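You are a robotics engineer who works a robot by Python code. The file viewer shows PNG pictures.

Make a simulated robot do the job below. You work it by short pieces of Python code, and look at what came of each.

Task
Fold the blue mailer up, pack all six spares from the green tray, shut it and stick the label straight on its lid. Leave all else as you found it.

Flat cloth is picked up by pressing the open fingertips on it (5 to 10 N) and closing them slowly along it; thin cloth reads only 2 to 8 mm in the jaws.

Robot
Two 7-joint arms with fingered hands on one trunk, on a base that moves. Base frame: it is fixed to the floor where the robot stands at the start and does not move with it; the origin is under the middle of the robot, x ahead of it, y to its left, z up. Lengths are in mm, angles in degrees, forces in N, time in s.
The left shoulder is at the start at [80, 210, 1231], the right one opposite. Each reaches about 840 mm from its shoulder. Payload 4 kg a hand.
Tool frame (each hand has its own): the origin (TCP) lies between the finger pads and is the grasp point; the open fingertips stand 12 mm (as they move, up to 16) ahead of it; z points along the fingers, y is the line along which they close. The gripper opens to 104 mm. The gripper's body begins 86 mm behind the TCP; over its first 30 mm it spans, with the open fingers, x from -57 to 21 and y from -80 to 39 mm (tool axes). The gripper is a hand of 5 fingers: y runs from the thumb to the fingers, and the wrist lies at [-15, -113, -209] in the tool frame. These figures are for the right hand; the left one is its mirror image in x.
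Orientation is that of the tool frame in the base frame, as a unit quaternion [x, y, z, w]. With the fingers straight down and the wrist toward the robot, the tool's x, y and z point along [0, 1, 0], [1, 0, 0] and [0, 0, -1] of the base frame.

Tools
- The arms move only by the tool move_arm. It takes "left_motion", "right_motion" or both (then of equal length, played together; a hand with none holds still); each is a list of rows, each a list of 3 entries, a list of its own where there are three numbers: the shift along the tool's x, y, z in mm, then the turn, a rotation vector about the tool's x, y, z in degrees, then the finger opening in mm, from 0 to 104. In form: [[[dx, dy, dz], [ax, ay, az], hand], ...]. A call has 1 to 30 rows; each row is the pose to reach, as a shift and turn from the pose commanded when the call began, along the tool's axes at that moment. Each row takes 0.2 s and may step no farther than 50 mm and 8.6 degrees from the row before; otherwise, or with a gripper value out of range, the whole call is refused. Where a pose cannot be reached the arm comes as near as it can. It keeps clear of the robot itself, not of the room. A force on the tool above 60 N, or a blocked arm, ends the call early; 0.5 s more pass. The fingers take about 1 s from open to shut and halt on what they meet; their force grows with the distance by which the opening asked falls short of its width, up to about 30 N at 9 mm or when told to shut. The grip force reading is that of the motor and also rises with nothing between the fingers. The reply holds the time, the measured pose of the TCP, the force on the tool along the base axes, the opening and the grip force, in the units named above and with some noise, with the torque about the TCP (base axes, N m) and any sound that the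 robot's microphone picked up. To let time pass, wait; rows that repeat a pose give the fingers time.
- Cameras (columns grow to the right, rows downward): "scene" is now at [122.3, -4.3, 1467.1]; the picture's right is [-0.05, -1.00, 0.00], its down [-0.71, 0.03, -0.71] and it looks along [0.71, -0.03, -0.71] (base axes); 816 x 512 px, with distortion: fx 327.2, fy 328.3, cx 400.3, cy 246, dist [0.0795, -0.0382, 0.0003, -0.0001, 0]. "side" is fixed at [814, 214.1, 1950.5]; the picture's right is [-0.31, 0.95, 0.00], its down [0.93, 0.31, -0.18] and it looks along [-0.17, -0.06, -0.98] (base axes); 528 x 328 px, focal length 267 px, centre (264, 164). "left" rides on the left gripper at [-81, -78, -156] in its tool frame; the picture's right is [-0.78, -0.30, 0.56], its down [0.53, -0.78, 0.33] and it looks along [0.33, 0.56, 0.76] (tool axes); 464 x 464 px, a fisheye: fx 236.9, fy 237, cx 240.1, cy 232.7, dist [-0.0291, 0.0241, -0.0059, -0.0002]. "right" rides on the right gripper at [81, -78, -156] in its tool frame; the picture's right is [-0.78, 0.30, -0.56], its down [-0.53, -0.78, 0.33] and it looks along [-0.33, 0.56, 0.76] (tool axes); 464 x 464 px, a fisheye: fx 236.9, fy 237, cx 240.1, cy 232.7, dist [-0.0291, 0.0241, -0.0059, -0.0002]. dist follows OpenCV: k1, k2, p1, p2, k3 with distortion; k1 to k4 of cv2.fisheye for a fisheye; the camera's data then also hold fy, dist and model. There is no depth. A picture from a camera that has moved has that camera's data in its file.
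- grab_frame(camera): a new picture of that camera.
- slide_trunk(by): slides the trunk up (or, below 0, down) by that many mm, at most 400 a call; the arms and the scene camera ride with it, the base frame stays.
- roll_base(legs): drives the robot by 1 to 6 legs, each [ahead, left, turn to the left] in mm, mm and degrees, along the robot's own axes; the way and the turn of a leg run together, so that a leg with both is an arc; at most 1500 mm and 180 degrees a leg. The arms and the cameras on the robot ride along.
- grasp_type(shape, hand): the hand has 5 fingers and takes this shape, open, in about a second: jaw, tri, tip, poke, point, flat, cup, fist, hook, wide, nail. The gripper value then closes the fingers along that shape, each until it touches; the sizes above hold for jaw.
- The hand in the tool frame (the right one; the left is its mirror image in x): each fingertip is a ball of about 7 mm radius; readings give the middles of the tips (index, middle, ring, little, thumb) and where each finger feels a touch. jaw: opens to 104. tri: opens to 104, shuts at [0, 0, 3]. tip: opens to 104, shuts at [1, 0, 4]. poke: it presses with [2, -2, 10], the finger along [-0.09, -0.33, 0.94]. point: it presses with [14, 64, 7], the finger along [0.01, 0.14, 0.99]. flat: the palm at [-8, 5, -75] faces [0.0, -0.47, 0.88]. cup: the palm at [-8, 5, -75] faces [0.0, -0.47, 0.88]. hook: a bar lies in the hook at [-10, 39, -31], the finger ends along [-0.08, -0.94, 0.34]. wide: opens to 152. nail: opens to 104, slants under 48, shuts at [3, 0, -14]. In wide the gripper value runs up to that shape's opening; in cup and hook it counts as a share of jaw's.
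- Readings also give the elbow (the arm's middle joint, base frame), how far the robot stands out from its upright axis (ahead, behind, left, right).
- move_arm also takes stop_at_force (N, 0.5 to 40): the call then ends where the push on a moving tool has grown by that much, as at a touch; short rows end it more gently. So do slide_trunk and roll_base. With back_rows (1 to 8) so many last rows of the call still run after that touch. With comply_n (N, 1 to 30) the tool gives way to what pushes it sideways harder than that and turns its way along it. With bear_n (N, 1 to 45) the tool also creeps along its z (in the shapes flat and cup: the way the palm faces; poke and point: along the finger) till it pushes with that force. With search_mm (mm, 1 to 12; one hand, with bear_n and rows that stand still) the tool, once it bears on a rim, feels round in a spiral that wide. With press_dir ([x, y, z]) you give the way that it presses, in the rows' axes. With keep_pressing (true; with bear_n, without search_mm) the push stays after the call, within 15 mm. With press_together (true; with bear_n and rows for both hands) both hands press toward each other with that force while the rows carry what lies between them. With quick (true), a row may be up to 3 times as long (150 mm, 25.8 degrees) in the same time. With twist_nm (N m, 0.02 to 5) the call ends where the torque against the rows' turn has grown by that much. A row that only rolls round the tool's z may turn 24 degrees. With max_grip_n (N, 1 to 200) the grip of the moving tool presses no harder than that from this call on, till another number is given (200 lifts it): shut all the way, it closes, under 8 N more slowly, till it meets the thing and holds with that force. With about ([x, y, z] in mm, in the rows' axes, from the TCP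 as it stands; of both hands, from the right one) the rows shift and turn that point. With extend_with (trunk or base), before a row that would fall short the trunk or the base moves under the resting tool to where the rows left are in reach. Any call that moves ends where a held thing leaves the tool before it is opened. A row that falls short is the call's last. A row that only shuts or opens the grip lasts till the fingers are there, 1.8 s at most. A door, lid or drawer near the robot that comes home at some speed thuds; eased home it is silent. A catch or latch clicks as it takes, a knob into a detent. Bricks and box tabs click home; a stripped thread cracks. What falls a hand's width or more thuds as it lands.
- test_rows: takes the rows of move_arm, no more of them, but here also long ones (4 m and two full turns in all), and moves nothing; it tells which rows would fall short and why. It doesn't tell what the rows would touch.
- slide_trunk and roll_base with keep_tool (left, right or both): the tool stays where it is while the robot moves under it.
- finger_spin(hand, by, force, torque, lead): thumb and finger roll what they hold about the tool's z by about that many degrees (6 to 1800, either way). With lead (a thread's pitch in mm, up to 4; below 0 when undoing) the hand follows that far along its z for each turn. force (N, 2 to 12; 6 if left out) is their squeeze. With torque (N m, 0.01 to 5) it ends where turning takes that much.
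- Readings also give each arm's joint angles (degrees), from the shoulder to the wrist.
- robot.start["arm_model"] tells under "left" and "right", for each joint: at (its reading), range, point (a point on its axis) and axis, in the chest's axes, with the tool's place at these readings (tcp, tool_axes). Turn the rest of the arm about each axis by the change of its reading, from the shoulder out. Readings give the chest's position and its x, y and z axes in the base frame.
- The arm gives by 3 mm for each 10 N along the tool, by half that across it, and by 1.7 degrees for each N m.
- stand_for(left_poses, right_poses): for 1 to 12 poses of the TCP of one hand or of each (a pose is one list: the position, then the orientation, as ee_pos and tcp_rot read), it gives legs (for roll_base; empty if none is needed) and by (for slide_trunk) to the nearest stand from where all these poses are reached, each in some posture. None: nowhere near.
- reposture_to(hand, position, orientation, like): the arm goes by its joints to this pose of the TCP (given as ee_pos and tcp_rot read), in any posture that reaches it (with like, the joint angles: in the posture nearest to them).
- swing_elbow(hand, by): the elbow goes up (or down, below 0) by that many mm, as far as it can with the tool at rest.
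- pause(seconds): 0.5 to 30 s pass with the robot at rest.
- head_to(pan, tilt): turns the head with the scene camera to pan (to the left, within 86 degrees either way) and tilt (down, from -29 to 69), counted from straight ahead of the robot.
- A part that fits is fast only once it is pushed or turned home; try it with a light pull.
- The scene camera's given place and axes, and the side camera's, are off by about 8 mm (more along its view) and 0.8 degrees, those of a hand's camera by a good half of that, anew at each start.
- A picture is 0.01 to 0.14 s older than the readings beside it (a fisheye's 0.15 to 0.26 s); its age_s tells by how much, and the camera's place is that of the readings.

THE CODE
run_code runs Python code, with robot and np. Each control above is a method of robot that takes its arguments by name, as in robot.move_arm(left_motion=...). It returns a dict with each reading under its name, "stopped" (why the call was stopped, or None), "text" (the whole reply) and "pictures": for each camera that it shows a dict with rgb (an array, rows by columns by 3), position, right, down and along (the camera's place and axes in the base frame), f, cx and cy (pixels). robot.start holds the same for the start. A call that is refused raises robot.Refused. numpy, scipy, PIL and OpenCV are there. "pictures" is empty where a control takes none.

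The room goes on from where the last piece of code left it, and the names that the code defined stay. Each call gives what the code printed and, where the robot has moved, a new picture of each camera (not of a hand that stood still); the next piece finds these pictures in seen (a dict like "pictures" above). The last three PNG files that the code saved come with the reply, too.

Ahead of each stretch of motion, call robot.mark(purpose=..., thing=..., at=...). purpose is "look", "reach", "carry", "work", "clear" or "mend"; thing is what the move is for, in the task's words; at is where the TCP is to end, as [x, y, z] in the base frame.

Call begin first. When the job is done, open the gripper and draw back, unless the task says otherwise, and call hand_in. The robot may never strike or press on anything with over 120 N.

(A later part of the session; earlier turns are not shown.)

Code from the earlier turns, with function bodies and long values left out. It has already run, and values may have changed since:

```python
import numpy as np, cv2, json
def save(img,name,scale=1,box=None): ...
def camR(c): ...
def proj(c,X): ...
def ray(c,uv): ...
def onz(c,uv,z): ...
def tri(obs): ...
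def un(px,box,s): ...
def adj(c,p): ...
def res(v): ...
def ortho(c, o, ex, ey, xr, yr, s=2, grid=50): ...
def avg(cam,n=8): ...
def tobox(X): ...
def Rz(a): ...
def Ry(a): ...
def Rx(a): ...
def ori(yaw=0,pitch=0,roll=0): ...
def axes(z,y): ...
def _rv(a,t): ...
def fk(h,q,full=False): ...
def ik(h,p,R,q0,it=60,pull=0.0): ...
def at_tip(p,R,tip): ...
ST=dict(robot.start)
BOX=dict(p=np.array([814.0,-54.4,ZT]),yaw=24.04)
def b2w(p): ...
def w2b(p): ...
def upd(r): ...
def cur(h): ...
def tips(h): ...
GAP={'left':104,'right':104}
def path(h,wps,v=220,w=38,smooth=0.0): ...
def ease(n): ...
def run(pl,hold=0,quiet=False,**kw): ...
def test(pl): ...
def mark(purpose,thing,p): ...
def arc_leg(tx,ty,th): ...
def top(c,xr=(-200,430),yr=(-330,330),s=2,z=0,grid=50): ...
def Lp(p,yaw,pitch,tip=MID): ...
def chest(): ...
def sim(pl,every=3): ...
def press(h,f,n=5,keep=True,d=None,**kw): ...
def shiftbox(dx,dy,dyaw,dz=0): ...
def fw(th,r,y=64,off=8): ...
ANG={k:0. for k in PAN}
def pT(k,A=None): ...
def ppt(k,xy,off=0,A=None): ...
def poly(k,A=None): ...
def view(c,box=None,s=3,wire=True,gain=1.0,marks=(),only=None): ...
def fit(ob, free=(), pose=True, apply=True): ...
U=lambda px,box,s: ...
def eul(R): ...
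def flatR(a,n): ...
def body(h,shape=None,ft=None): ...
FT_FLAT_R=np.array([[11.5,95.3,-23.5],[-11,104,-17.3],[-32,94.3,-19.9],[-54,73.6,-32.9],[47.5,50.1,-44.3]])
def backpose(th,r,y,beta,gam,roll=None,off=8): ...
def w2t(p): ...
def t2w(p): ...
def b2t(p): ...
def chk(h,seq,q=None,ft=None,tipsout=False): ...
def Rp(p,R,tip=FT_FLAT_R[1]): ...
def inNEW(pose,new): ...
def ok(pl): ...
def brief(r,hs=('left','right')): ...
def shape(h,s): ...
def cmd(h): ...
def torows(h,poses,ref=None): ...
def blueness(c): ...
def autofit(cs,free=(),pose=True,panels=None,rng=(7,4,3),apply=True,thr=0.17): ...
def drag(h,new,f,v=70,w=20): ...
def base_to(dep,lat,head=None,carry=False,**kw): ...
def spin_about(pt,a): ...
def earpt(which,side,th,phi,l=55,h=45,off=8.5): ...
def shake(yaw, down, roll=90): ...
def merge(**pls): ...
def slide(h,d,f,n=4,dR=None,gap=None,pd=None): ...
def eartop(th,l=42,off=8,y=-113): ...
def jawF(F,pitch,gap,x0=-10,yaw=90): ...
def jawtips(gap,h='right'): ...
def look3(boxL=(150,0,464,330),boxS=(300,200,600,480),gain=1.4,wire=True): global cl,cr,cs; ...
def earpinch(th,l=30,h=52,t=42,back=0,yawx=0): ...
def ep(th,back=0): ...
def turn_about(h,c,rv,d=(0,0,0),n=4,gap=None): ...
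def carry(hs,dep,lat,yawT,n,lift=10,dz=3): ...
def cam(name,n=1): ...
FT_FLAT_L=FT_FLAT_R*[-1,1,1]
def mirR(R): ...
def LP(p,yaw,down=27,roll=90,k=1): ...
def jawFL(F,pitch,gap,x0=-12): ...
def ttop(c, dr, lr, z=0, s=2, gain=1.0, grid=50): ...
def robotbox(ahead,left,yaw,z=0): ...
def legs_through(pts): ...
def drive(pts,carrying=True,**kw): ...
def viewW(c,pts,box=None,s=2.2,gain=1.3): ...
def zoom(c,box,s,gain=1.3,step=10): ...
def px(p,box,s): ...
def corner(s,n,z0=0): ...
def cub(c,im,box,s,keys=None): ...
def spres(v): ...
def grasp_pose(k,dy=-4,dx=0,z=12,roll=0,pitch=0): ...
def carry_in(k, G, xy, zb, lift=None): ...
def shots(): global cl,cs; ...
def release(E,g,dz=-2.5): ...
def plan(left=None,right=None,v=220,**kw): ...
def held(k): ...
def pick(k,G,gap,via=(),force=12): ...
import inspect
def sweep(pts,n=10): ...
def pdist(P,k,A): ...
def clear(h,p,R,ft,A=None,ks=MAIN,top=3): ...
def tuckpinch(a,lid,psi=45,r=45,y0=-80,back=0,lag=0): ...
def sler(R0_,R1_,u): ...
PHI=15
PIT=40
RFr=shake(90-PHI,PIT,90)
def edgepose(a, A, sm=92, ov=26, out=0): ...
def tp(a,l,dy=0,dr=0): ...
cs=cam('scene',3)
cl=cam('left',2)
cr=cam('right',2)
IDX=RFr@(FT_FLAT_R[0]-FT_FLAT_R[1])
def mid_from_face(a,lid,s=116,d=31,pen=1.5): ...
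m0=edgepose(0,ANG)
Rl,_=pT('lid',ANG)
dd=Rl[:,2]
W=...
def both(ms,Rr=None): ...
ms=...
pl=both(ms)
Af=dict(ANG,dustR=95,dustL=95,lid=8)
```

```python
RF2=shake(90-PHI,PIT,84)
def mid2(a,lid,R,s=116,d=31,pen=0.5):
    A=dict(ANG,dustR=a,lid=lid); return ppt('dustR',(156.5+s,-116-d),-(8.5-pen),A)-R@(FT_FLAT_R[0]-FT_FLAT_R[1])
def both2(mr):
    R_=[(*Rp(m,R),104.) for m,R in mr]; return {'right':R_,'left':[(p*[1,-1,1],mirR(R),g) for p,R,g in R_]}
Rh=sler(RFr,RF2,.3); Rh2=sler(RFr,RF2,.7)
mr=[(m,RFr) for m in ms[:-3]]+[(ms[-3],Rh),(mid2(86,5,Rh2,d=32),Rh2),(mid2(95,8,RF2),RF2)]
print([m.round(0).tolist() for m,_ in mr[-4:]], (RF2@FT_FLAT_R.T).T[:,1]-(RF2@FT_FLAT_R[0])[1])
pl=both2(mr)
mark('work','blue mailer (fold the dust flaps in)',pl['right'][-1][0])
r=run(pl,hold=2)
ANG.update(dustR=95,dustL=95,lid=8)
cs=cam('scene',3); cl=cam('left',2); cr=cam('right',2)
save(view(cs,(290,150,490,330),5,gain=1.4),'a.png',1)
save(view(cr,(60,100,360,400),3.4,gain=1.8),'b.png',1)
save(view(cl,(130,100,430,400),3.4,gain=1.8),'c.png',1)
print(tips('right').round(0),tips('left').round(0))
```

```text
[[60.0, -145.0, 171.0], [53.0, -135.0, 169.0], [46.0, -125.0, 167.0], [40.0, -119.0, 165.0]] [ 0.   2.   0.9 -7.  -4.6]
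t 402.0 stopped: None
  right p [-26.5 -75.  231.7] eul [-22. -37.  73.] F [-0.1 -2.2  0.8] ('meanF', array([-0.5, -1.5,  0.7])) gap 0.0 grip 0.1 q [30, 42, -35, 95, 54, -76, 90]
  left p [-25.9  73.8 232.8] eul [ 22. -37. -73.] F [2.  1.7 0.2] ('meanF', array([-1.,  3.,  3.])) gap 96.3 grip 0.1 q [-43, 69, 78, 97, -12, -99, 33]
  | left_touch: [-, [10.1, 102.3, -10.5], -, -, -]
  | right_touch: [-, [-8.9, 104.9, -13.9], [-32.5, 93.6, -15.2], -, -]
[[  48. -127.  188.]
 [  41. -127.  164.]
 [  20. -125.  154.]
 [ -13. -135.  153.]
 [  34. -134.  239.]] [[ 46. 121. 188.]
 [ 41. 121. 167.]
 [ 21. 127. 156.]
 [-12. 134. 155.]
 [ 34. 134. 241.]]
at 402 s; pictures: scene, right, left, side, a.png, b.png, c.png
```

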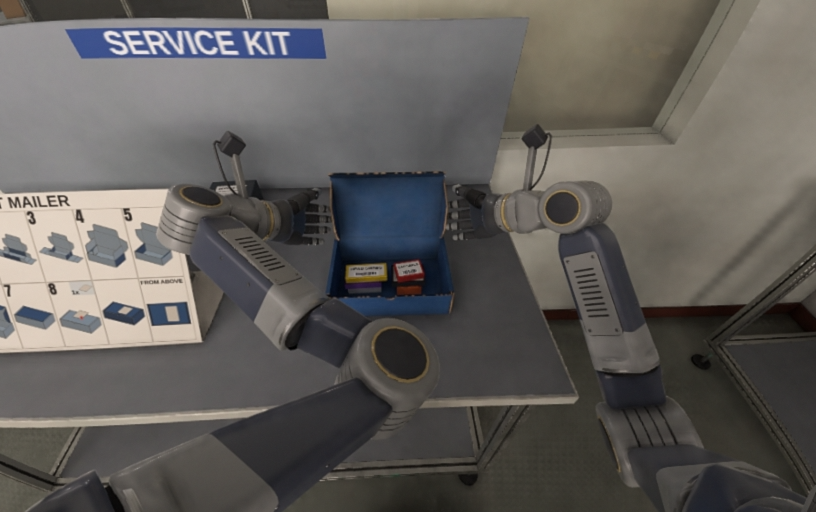

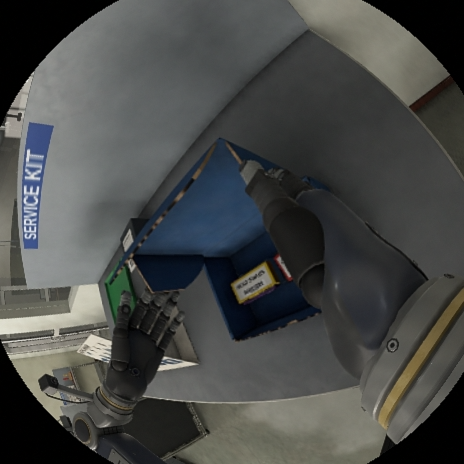

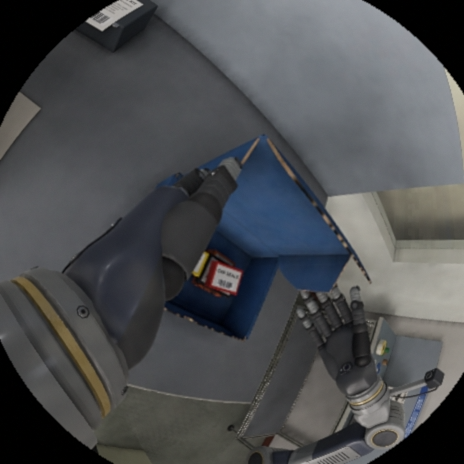

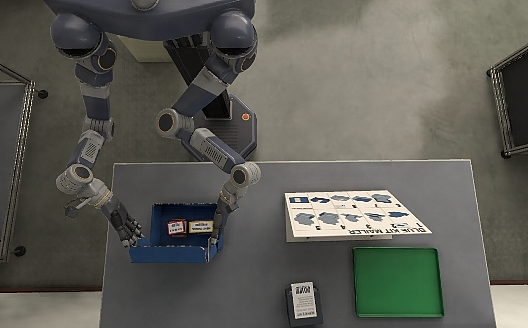

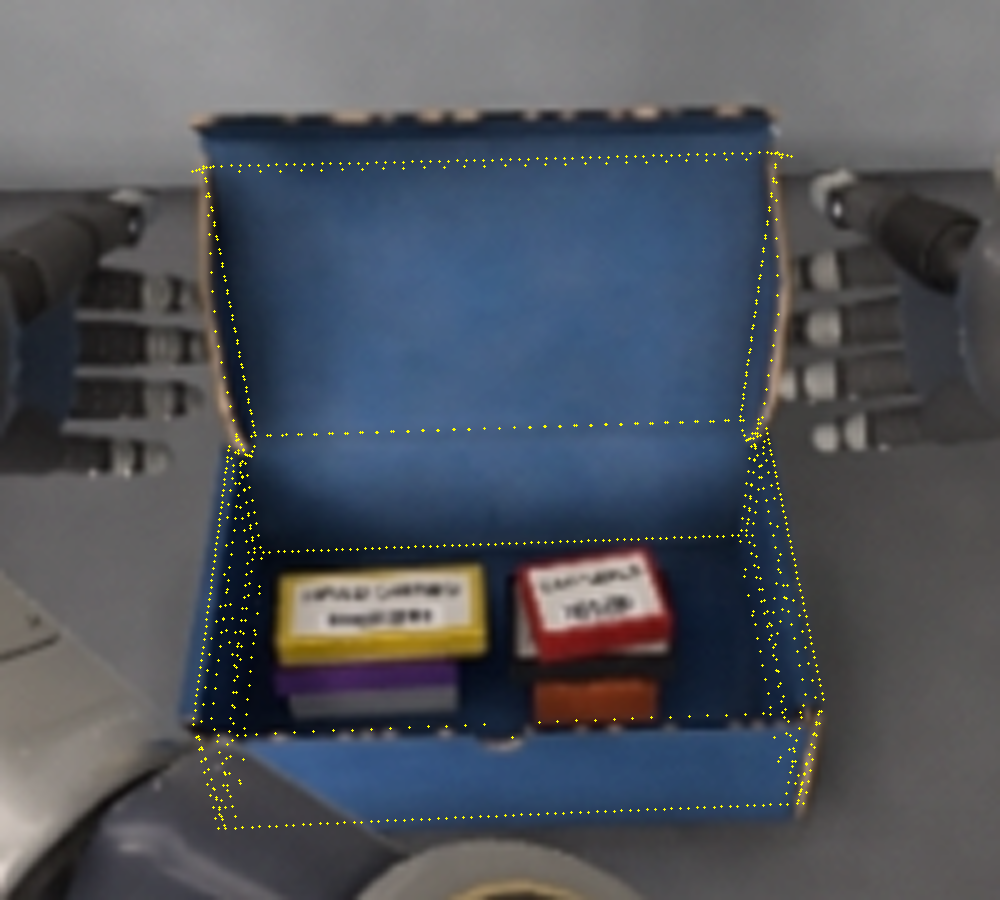

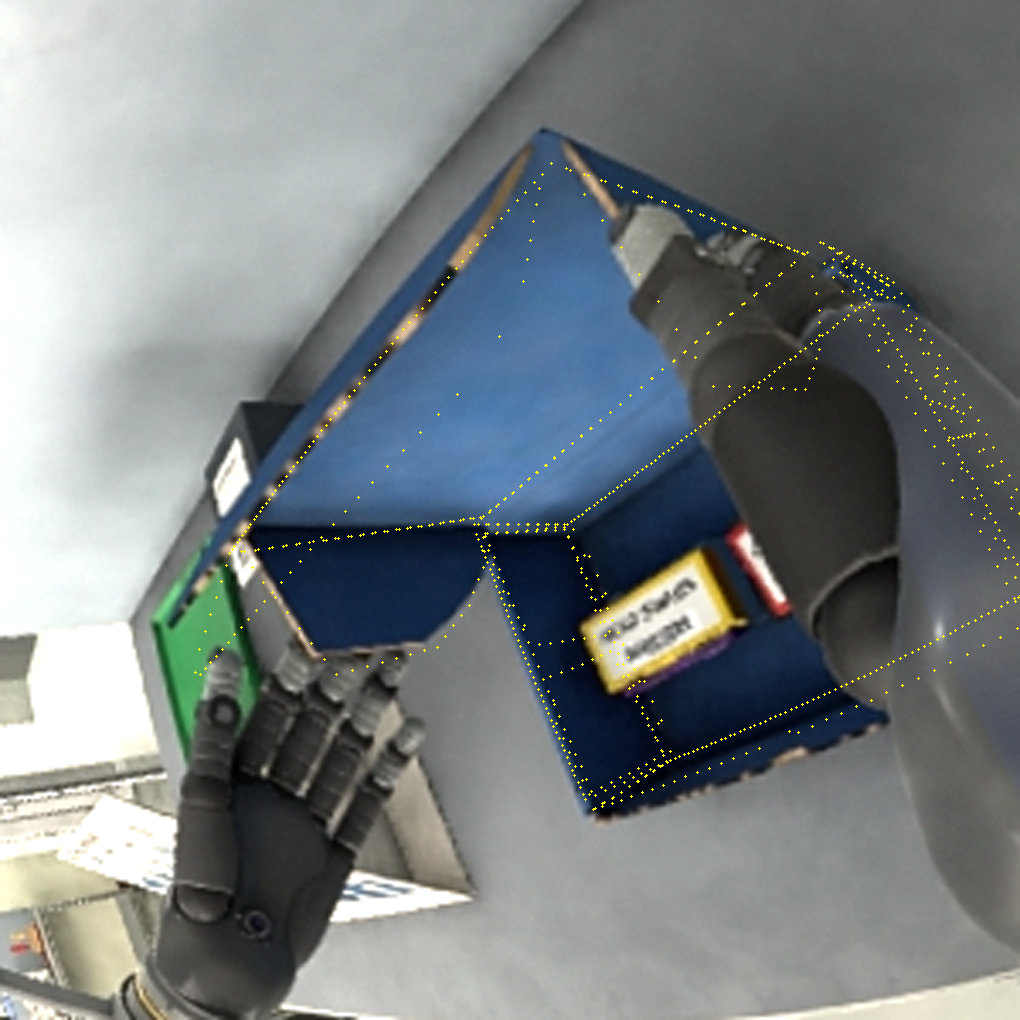

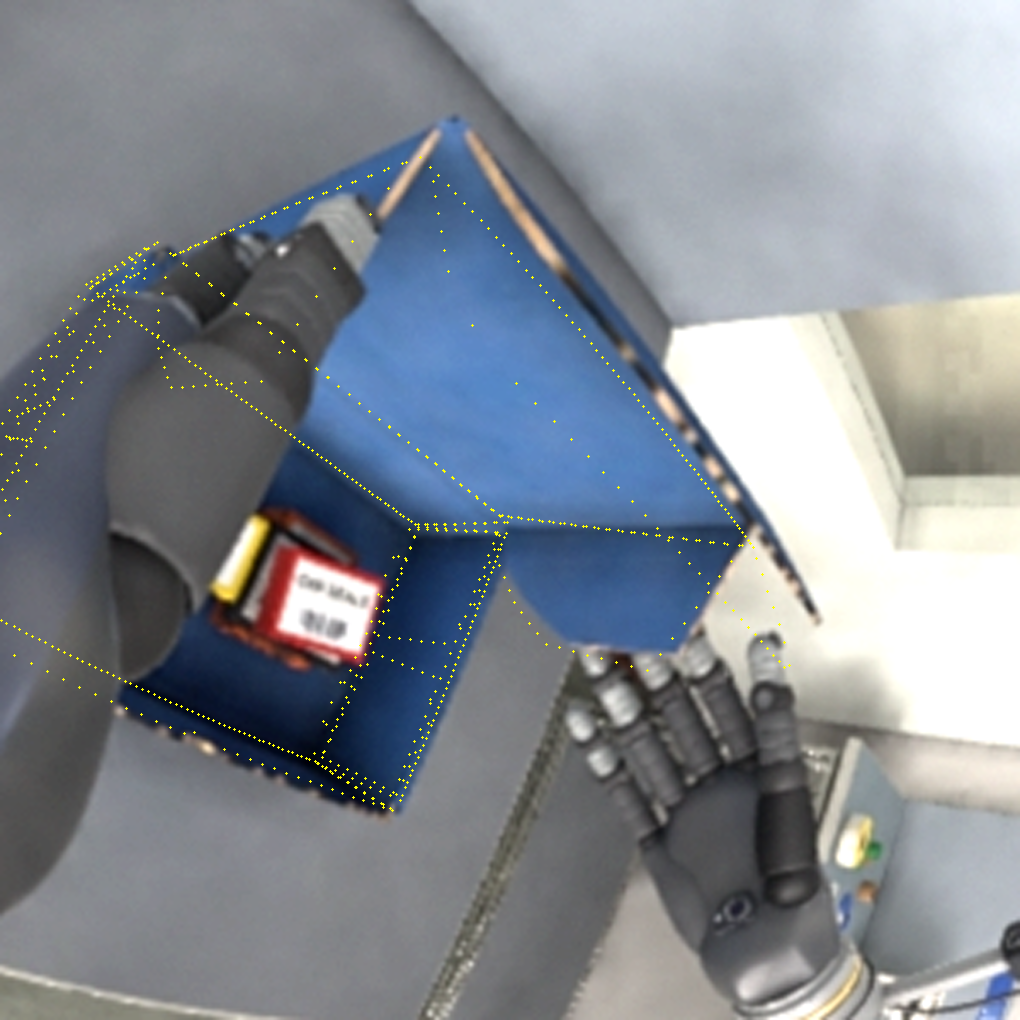

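```python
ANG.update(lid=2.5); shiftbox(-3,2,-0.6)
autofit([cs],free=('lid',),panels=['lid','tuck','front','outR','outL'],rng=(4,2))
autofit([cr,cl],free=('lid','dustR','dustL','tuck'),pose=False,panels=['lid','tuck','dustR','dustL'],rng=(4,2),apply=False)
save(view(cs,(290,150,490,330),5,gain=1.4),'a.png',1)
save(view(cr,(60,100,360,400),3.4,gain=1.8),'b.png',1)
save(view(cl,(130,100,430,400),3.4,gain=1.8),'c.png',1)
print(tips('right').round(1),tips('left').round(1),w2b(ST['left_elbow']),w2b(ST['right_elbow']))
print(ST['right_fingertips'],ST['left_fingertips'])
Rl,tl=pT('lid',ANG)
for h in ('right','left'):
    p,R=cur(h)
    for t in ST[h+'_touch']:
        if t is not None and not isinstance(t,str):
            P=p+R@np.array(t,float); L=Rl.T@(P-tl); print(h,P.round(1),'s',round(L[0]-156.5,1),'y',round(L[1],1),'d',round(L[2],1))
print(ST['right_touch'])
```

```text
autofit [-0.5 -0.6 -2.2] {'lid': 1.5} n [106] med 0.89
autofit [0. 0. 0.] {'lid': 1.4, 'dustR': 98.7, 'dustL': 90.3, 'tuck': 53.1} n [54, 41] med 0.5
[[  57.8 -125.3  188. ]
 [  50.5 -125.7  163.8]
 [  29.6 -125.4  154.3]
 [  -2.7 -137.   153.1]
 [  43.8 -133.   239.4]] [[ 43.5 122.2 188.3]
 [ 38.8 121.6 167.1]
 [ 18.8 126.3 155.6]
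 [-15.2 132.5 154.5]
 [ 30.9 133.8 240.8]] [-339.6   -5.8  265.3] [-361.5 -327.7  143.2]
[[11.7, 96.8, -25.0], [-11.4, 106.1, -20.6], [-32.0, 96.0, -20.9], [-54.8, 75.4, -36.2], [41.0, 57.1, -46.6]] [[-8.9, 94.2, -21.2], [10.3, 103.2, -16.7], [32.1, 97.1, -23.0], [55.0, 75.0, -36.6], [-40.6, 57.4, -47.5]]
right [  52.1 -118.7  164.8] s 87.9 y -118.7 d 38.0
right [  28.3 -119.4  154. ] s 76.1 y -119.4 d 61.3
left [ 39.7 115.5 166.3] s 88.9 y 115.5 d 50.4
[None, [-8.9, 104.9, -13.9], [-32.5, 93.6, -15.2], None, None]
at 402 s; pictures: a.png, b.png, c.png
```

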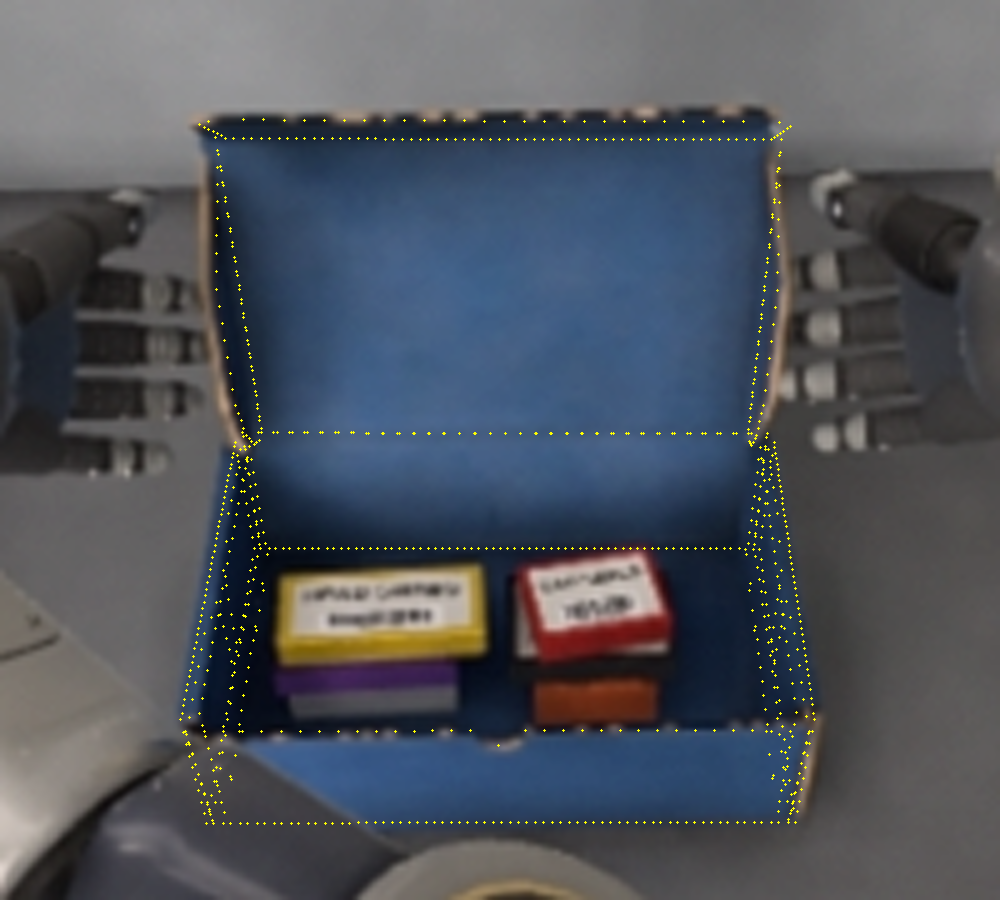

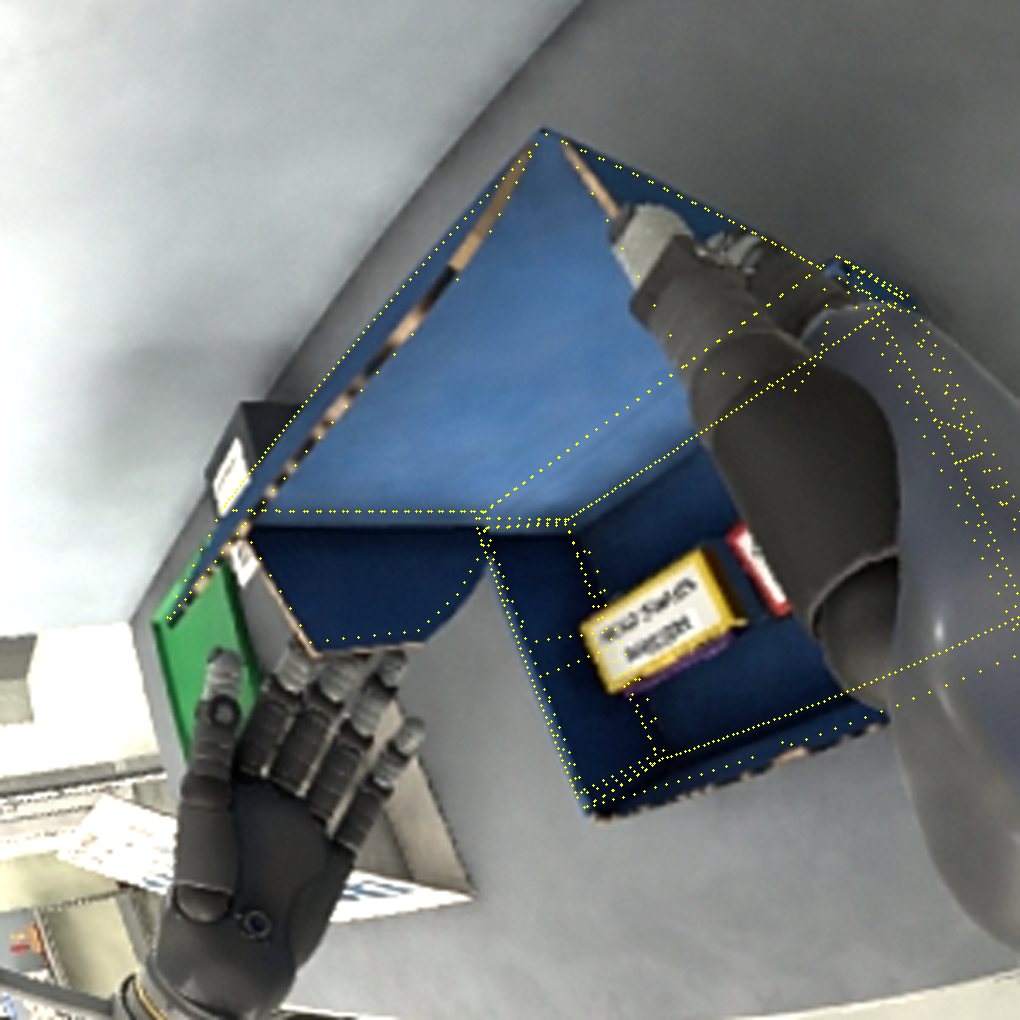

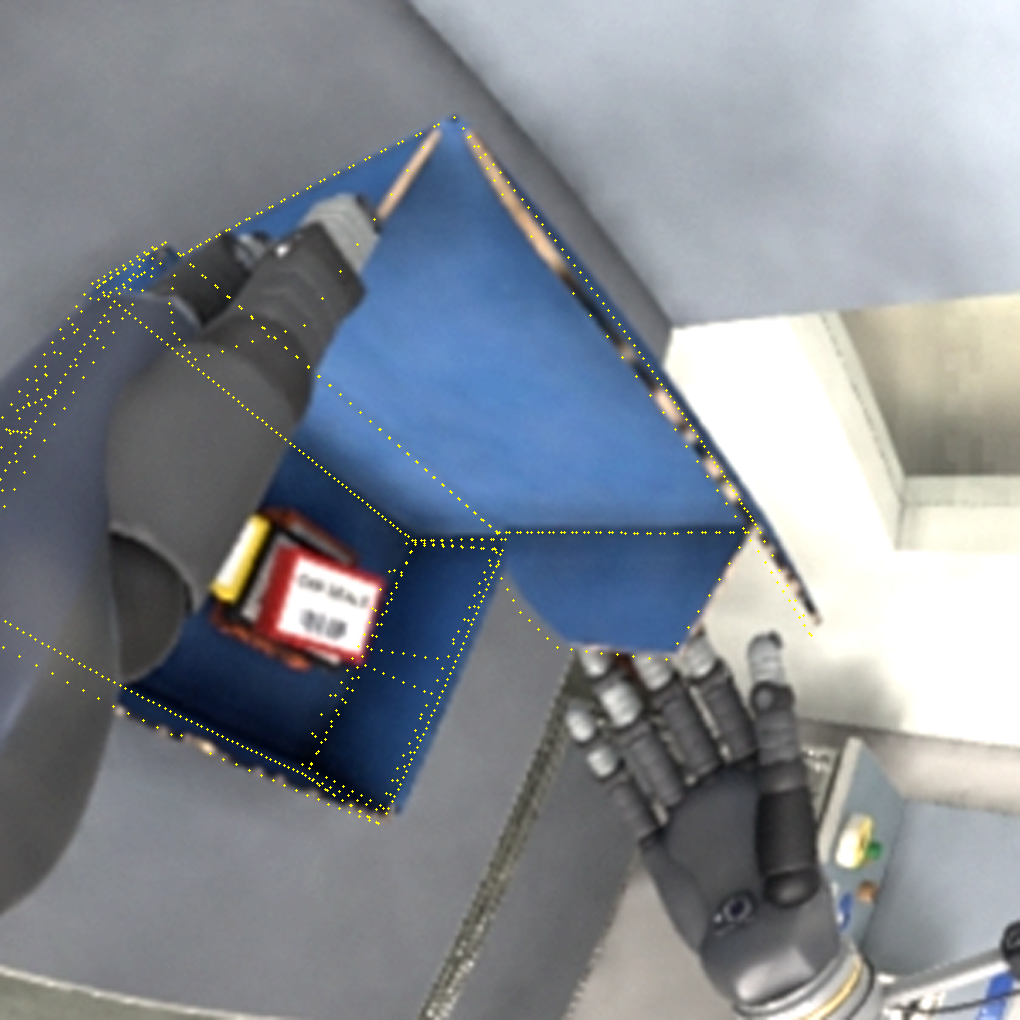

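```python
shiftbox(0,0,2.7); ANG.update(lid=1.5)
cs=cam('scene',6)
save(zoom(cs,(320,160,460,260),7.2,gain=1.5),'a.png',1)
for nm,k,xy in [('lidTL','lid',(315,116)),('lidTR','lid',(315,-116)),('tuckL','tuck',(366,112)),('tuckR','tuck',(366,-112)),('hingeL','lid',(159,116)),('hingeR','lid',(159,-116))]:
    print(nm,proj(cs,b2w(ppt(k,xy))[None]).round(1))
for a in (85,90,95,100):
    A=dict(ANG,dustR=a,dustL=a)
    print(a,[proj(cs,b2w(ppt(k,xy,0,A))[None]).round(1).tolist() for k,xy in [('dustL',(287,182)),('dustL',(228,182)),('dustR',(287,-182)),('dustR',(228,-182))]])
print([proj(cs,b2w(t)[None]).round(1).tolist() for t in tips('right')]); print([proj(cs,b2w(t)[None]).round(1).tolist() for t in tips('left')])
```

```text
lidTL [[330.2 178.6]]
lidTR [[443.4 175.9]]
tuckL [[327.8 176. ]]
tuckR [[445.9 173.3]]
hingeL [[339.8 236.9]]
hingeR [[437.3 233.8]]
85 [[[325.8, 209.1]], [[330.2, 232.4]], [[449.8, 205.7]], [[446.8, 228.8]]]
90 [[[328.8, 209.1]], [[333.0, 232.4]], [[446.9, 205.9]], [[444.1, 229.0]]]
95 [[[331.8, 209.0]], [[335.8, 232.3]], [[444.0, 205.9]], [[441.4, 229.0]]]
100 [[[334.8, 208.7]], [[338.6, 231.9]], [[441.1, 205.7]], [[438.6, 228.9]]]
[[[449.7, 205.9]], [[449.0, 217.2]], [[449.4, 227.1]], [[456.8, 238.2]], [[457.5, 189.2]]]
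[[[329.4, 209.9]], [[330.9, 219.4]], [[328.1, 230.0]], [[322.4, 241.9]], [[318.2, 192.2]]]
at 402 s; pictures: a.png
```

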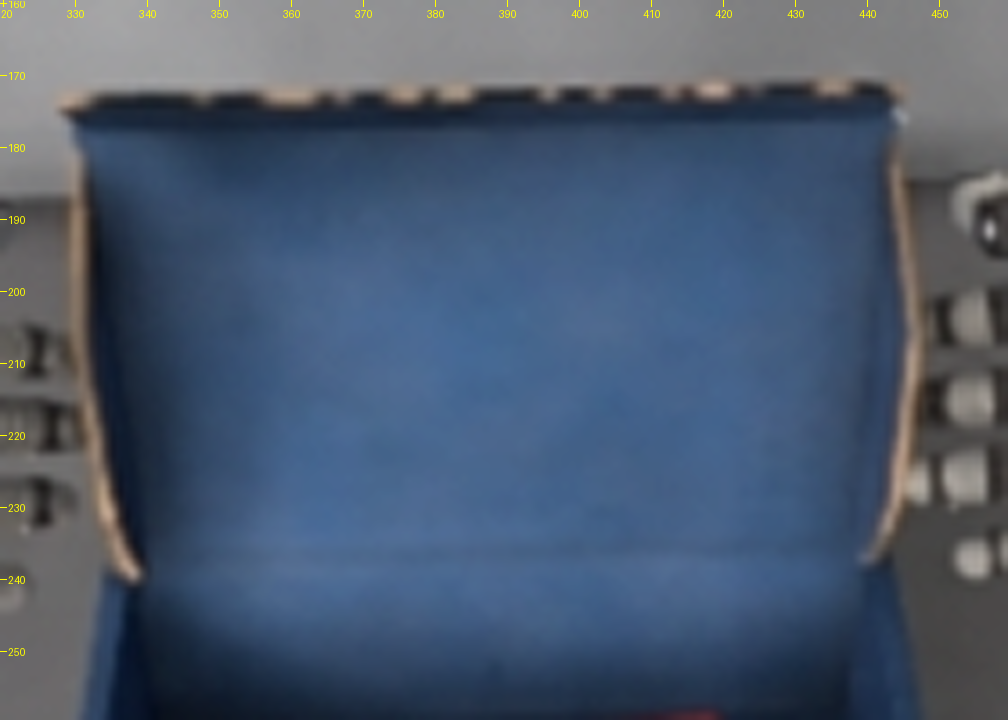

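```python
ANG.update(dustR=91.3,dustL=92.2)
mark('work','blue mailer (lower the lid)',(-95,75,170))
r=upd(robot.swing_elbow(hand='left',by=-200)); brief(r)
print(w2b(ST['left_elbow']), r['text'][-300:])
```

```text
t 404.0 stopped: None
  left p [-22.8  71.7 232.5] eul [ 21. -37. -73.] F [-0.8  1.   0.6]  gap 0.0 grip 0.0 q [-13, 38, 23, 97, 29, -94, 72]
  right p [-23.3 -76.1 232.2] eul [-22. -37.  73.] F [-0.2 -1.5  0. ]  gap 0.0 grip 0.2 q [30, 42, -35, 95, 54, -76, 90]
  | left_touch: [-, [10.8, 103.4, -12.8], -, -, -]
  | left hand out of reach, approached as far as the arm can: row 1
  | right_touch: [[12.4, 95.2, -19.1], [-10.0, 104.0, -14.1], -, -, -]
[-362.8  170.4  131.4] 0.4, 996.1]
trunk travel left (down, up): [-606.0, 234.0]
robot x, y, heading: [371.2, -236.9, 18.4]
stands out: [674.0, 270.0, 294.0, 378.0]
chest position: [374.2, -237.9, 1230.3]
chest axes: [[0.9484, 0.3171, -0.0027], [-0.3171, 0.9484, 0.0005], [0.0027, 0.0004, 1.0]]
head pan, tilt: [-2.6, 44.9]
at 404 s; pictures: scene, left, side
```

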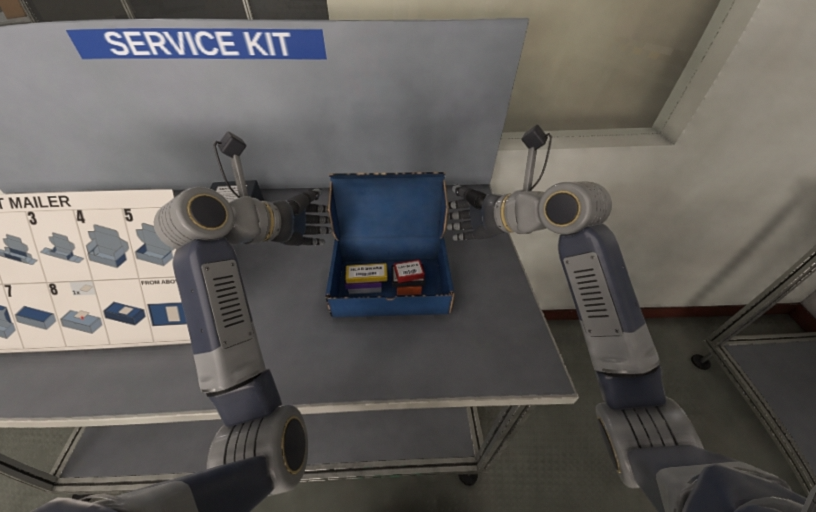

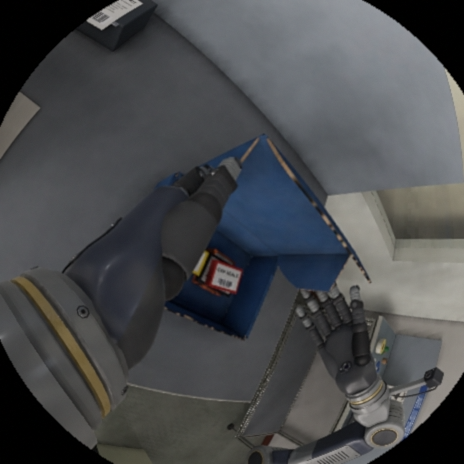

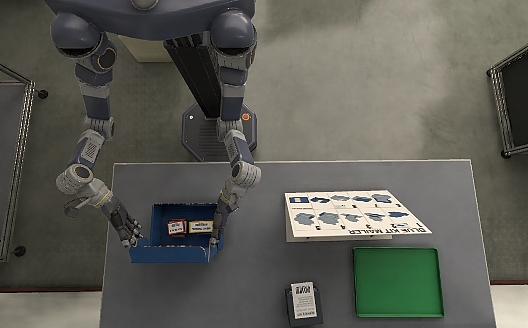

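```python
cs=cam('scene',3); ANG.update(dustR=92,dustL=92)
autofit([cs],free=('lid',),panels=['lid','front','outR','outL'],rng=(3,2),apply=False)
H=ppt('lid',(156.5,0)); print('hinge',H)
pl={}
for h,ft,sg in (('right',FT_FLAT_R,1),('left',FT_FLAT_L,-1)):
    pc,Rc=cmd(h); m=pc+Rc@ft[1]; rows=[]; print(h,m.round(1))
    us=list(ease(9))
    for i,u in enumerate(us):
        mm=H+Ry(-50.5*u)@(m-H); mm[1]=m[1]+sg*2.5*min(1,(i+1)/2); R=Ry(-7*u)@Rc
        rows.append((mm-R@ft[1],R,104.))
    pl[h]=rows; print(mm.round(1),clear(h,rows[-1][0],rows[-1][1],ft,dict(ANG,lid=52,dustR=95,dustL=95),top=5))
print(ok(pl))
```

```text
autofit [-1.6  0.1 -1.7] {'lid': -4.3} n [118] med 0.53
hinge [86.3  0.  75.3]
right [  43.7 -122.7  164.7]
[  -9.8 -120.2   99.4] [(-1, 'dustR', 'middle'), (-1, 'outR', 'little'), (1, 'lid', 'thumb'), (2, 'inR', 'little'), (5, 'tuck', 'thumb')]
left [ 44.5 118.5 165.2]
[ -9.7 116.  100.2] [(-5, 'dustL', 'middle'), (-3, 'lid', 'thumb'), (0, 'inL', 'little'), (0, 'outL', 'little'), (1, 'tuck', 'thumb')]
True
at 404 s; pictures: scene, side
```

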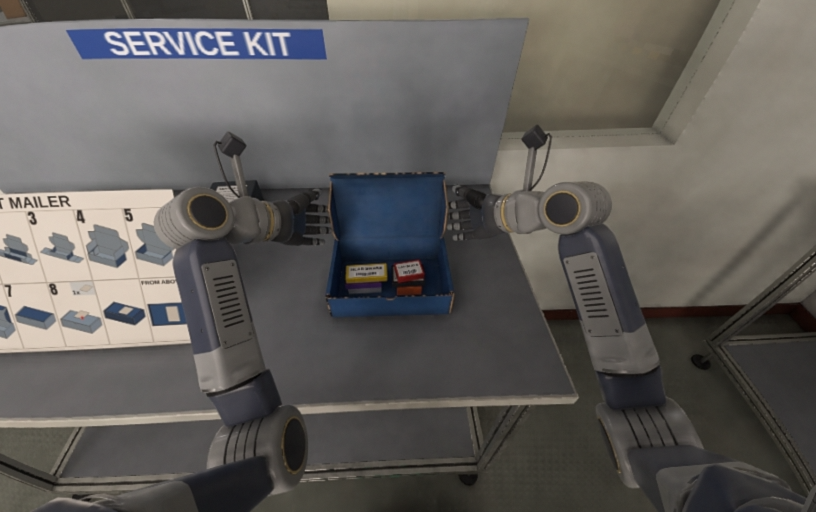

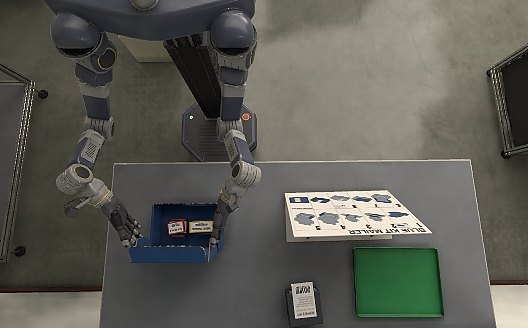

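```python
shiftbox(0,-1.8,0)
pl={}
for h,ft,sg in (('right',FT_FLAT_R,1),('left',FT_FLAT_L,-1)):
    pc,Rc=cmd(h); m=pc+Rc@ft[1]; rows=[]
    for i,u in enumerate(ease(9)):
        mm=H+Ry(-49*u)@(m-H); mm[1]=m[1]+sg*2.5*min(1,(i+1)/2); R=Rz(sg*5*u)@Ry(-1*u)@Rc
        rows.append((mm-R@ft[1],R,104.))
    pl[h]=rows; print(mm.round(1),clear(h,rows[-1][0],rows[-1][1],ft,dict(ANG,lid=50.5,dustR=95,dustL=95),top=5))
if ok(pl):
    mark('work','blue mailer (lower the lid)',pl['right'][-1][0])
    r=run(pl,hold=1)
    ANG.update(dustR=95,dustL=95,lid=50)
    cs=cam('scene',3); cl=cam('left',2); cr=cam('right',2)
    save(view(cs,(290,170,490,350),5,gain=1.4),'a.png',1)
    save(view(cr,(60,100,360,400),3.4,gain=1.8),'b.png',1)
    save(view(cl,(130,100,430,400),3.4,gain=1.8),'c.png',1)
    print(tips('right').round(0),tips('left').round(0),w2b(ST['left_elbow']))
```

```text
[  -9.1 -118.4  101.9] [(-4, 'dustR', 'index'), (2, 'lid', 'thumb'), (7, 'outR', 'little'), (8, 'tuck', 'thumb'), (9, 'inR', 'ring')]
[ -9.  117.8 102.7] [(-4, 'dustL', 'index'), (2, 'lid', 'thumb'), (7, 'tuck', 'thumb'), (8, 'outL', 'little'), (9, 'inL', 'ring')]
t 406.8 stopped: None
  right p [-81.4 -75.1 167.4] eul [-16. -36.  73.] F [ 0.1 -0.7  0.6]  gap 0.0 grip 0.1 q [37, 26, -36, 101, 55, -76, 75]
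  left p [-82.1  77.8 170.1] eul [ 16. -36. -73.] F [-0.5  0.3  0.1]  gap 0.0 grip 0.0 q [-14, 22, 26, 103, 38, -90, 64]
[[  -1. -118.  126.]
 [  -7. -118.  100.]
 [ -28. -124.   90.]
 [ -61. -133.   89.]
 [ -16. -128.  176.]] [[ -3. 122. 129.]
 [-10. 118. 105.]
 [-30. 122.  94.]
 [-62. 136.  92.]
 [-17. 132. 179.]] [-433.1  183.    94.3]
at 407 s; pictures: scene, right, left, side, a.png, b.png, c.png
```

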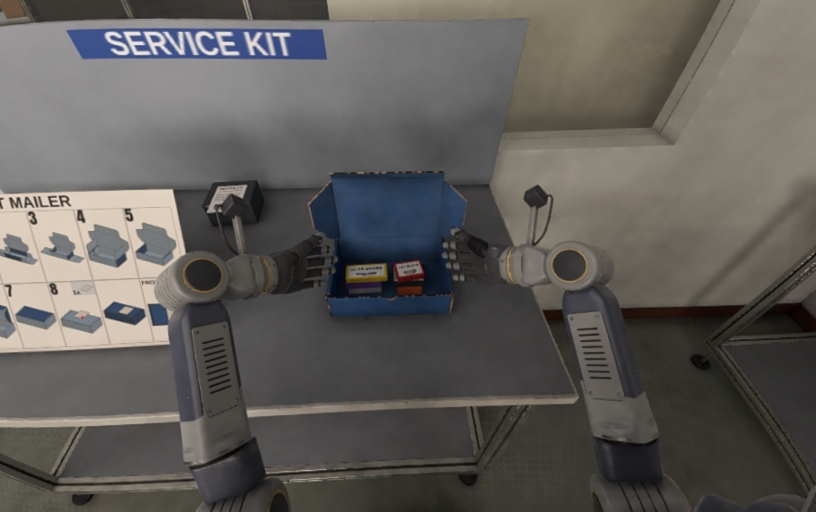

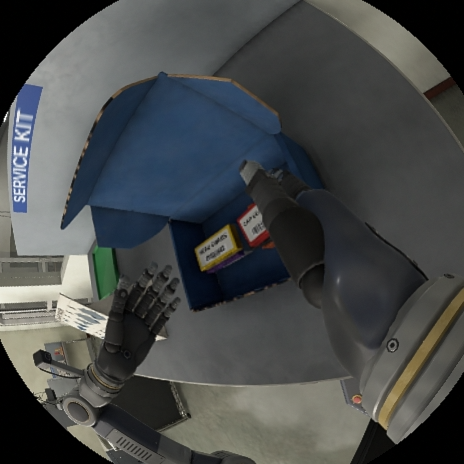

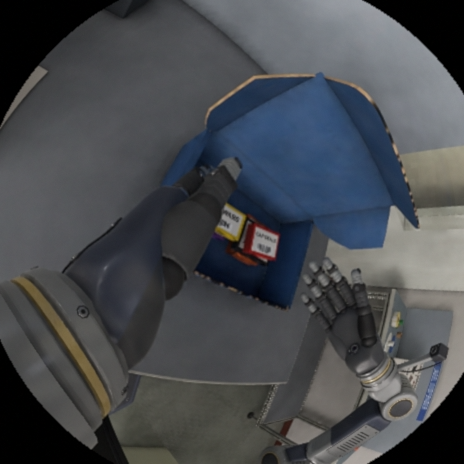

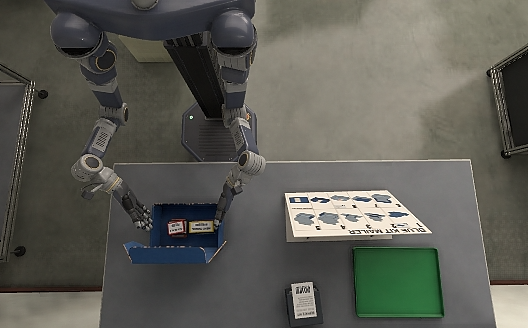

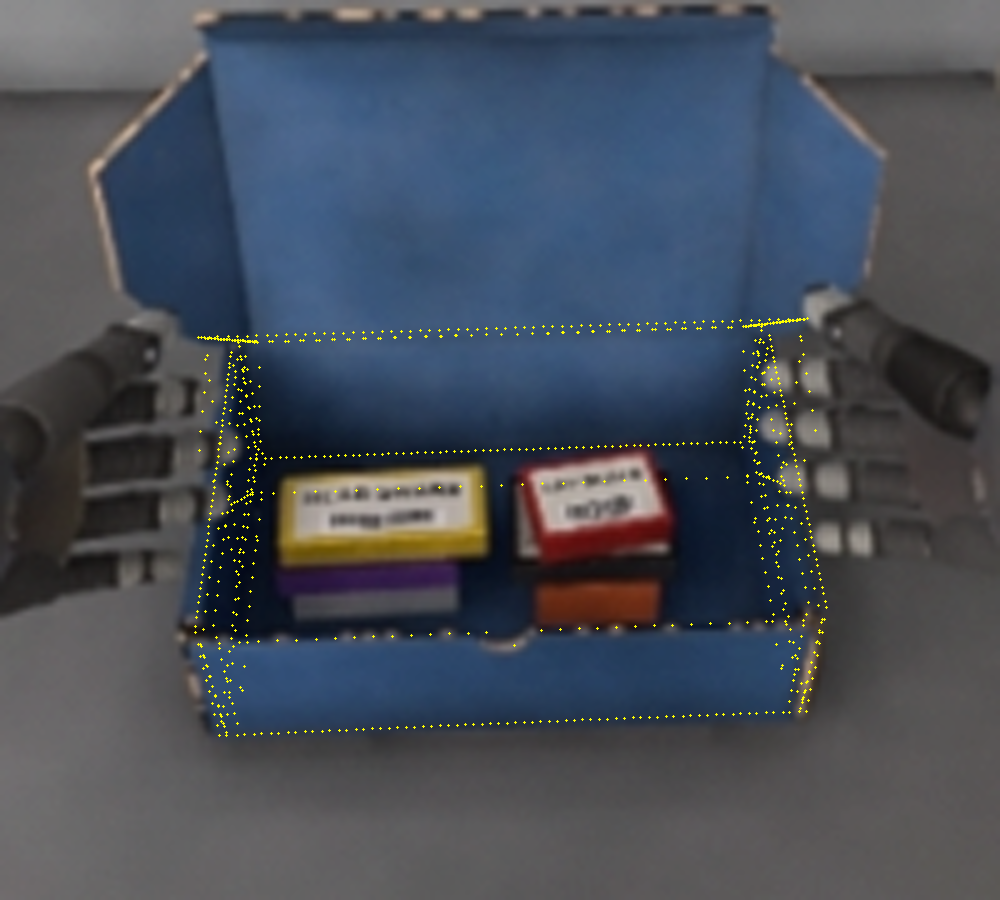

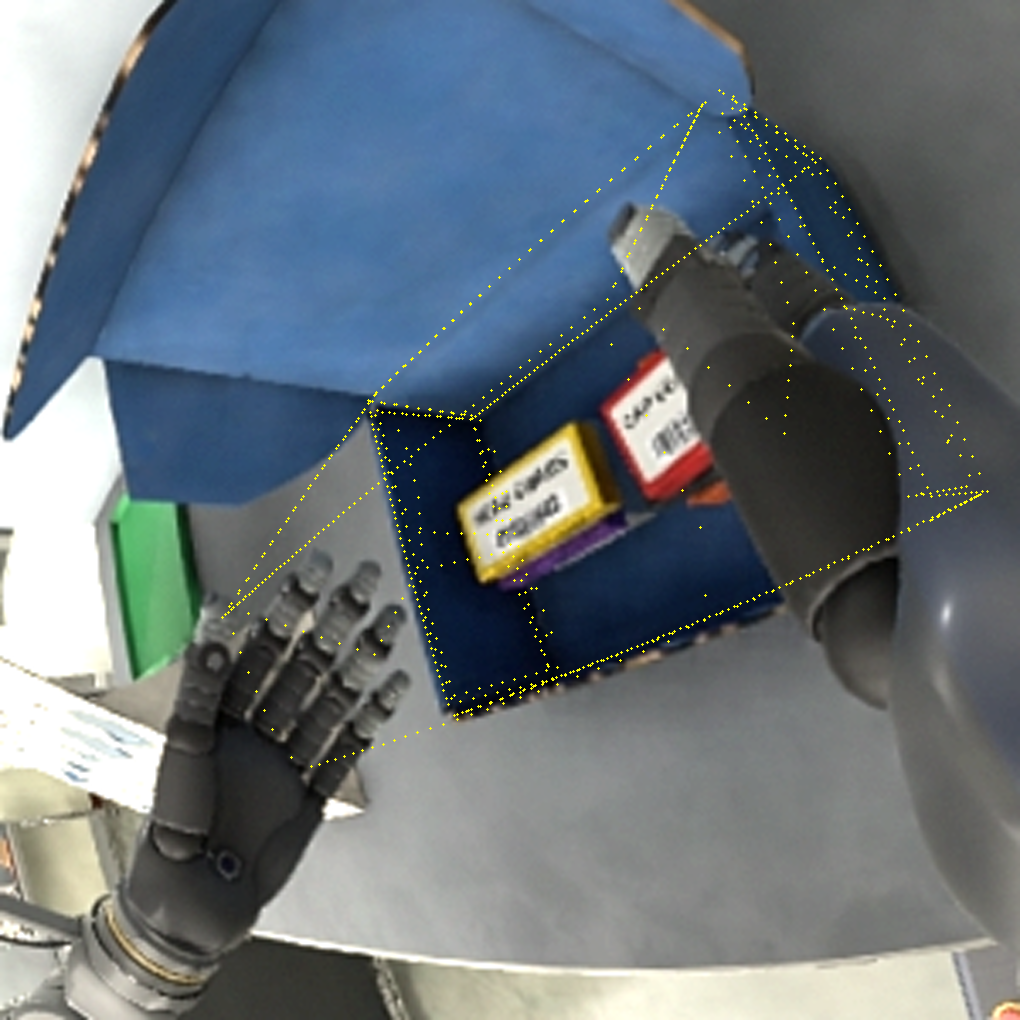

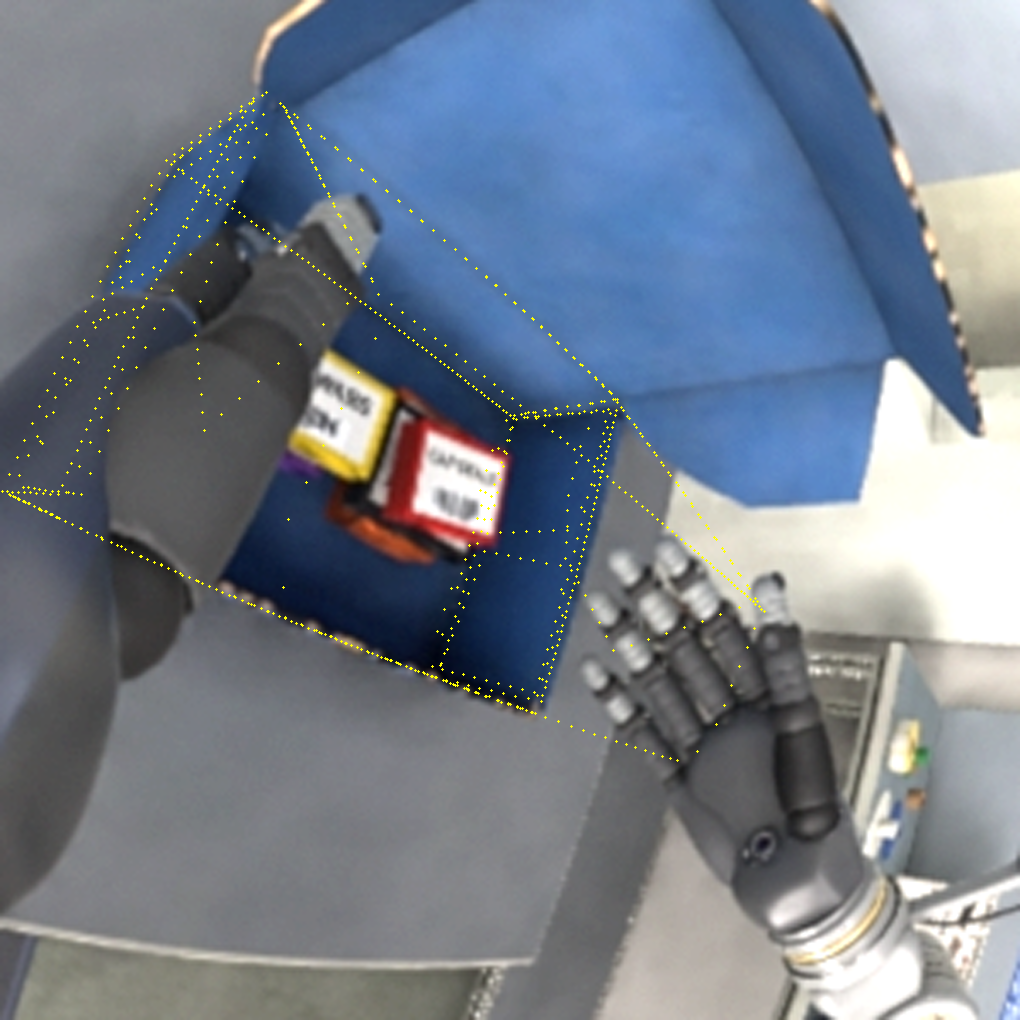

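```python
ANG.update(dustR=52,dustL=52,lid=1)
autofit([cr,cl],free=('lid','dustR','dustL','tuck'),pose=False,panels=['lid','tuck','dustR','dustL'],rng=(7,4,2))
shiftbox(0,2,0)
autofit([cs],free=('lid','dustR','dustL'),panels=['lid','front','outR','outL','dustR','dustL'],rng=(4,2),apply=False)
save(view(cs,(290,150,490,330),5,gain=1.4),'a.png',1)
save(view(cr,(40,50,340,350),3.4,gain=1.8),'b.png',1)
save(view(cl,(140,50,440,350),3.4,gain=1.8),'c.png',1)
```

```text
autofit [0. 0. 0.] {'lid': 2.1, 'dustR': 52.1, 'dustL': 52.9, 'tuck': 53.2} n [67, 64] med 0.68
autofit [-1.4  1.6 -0.7] {'lid': -5.1, 'dustR': 49.4, 'dustL': 54.0} n [138] med 0.64
at 407 s; pictures: a.png, b.png, c.png
```

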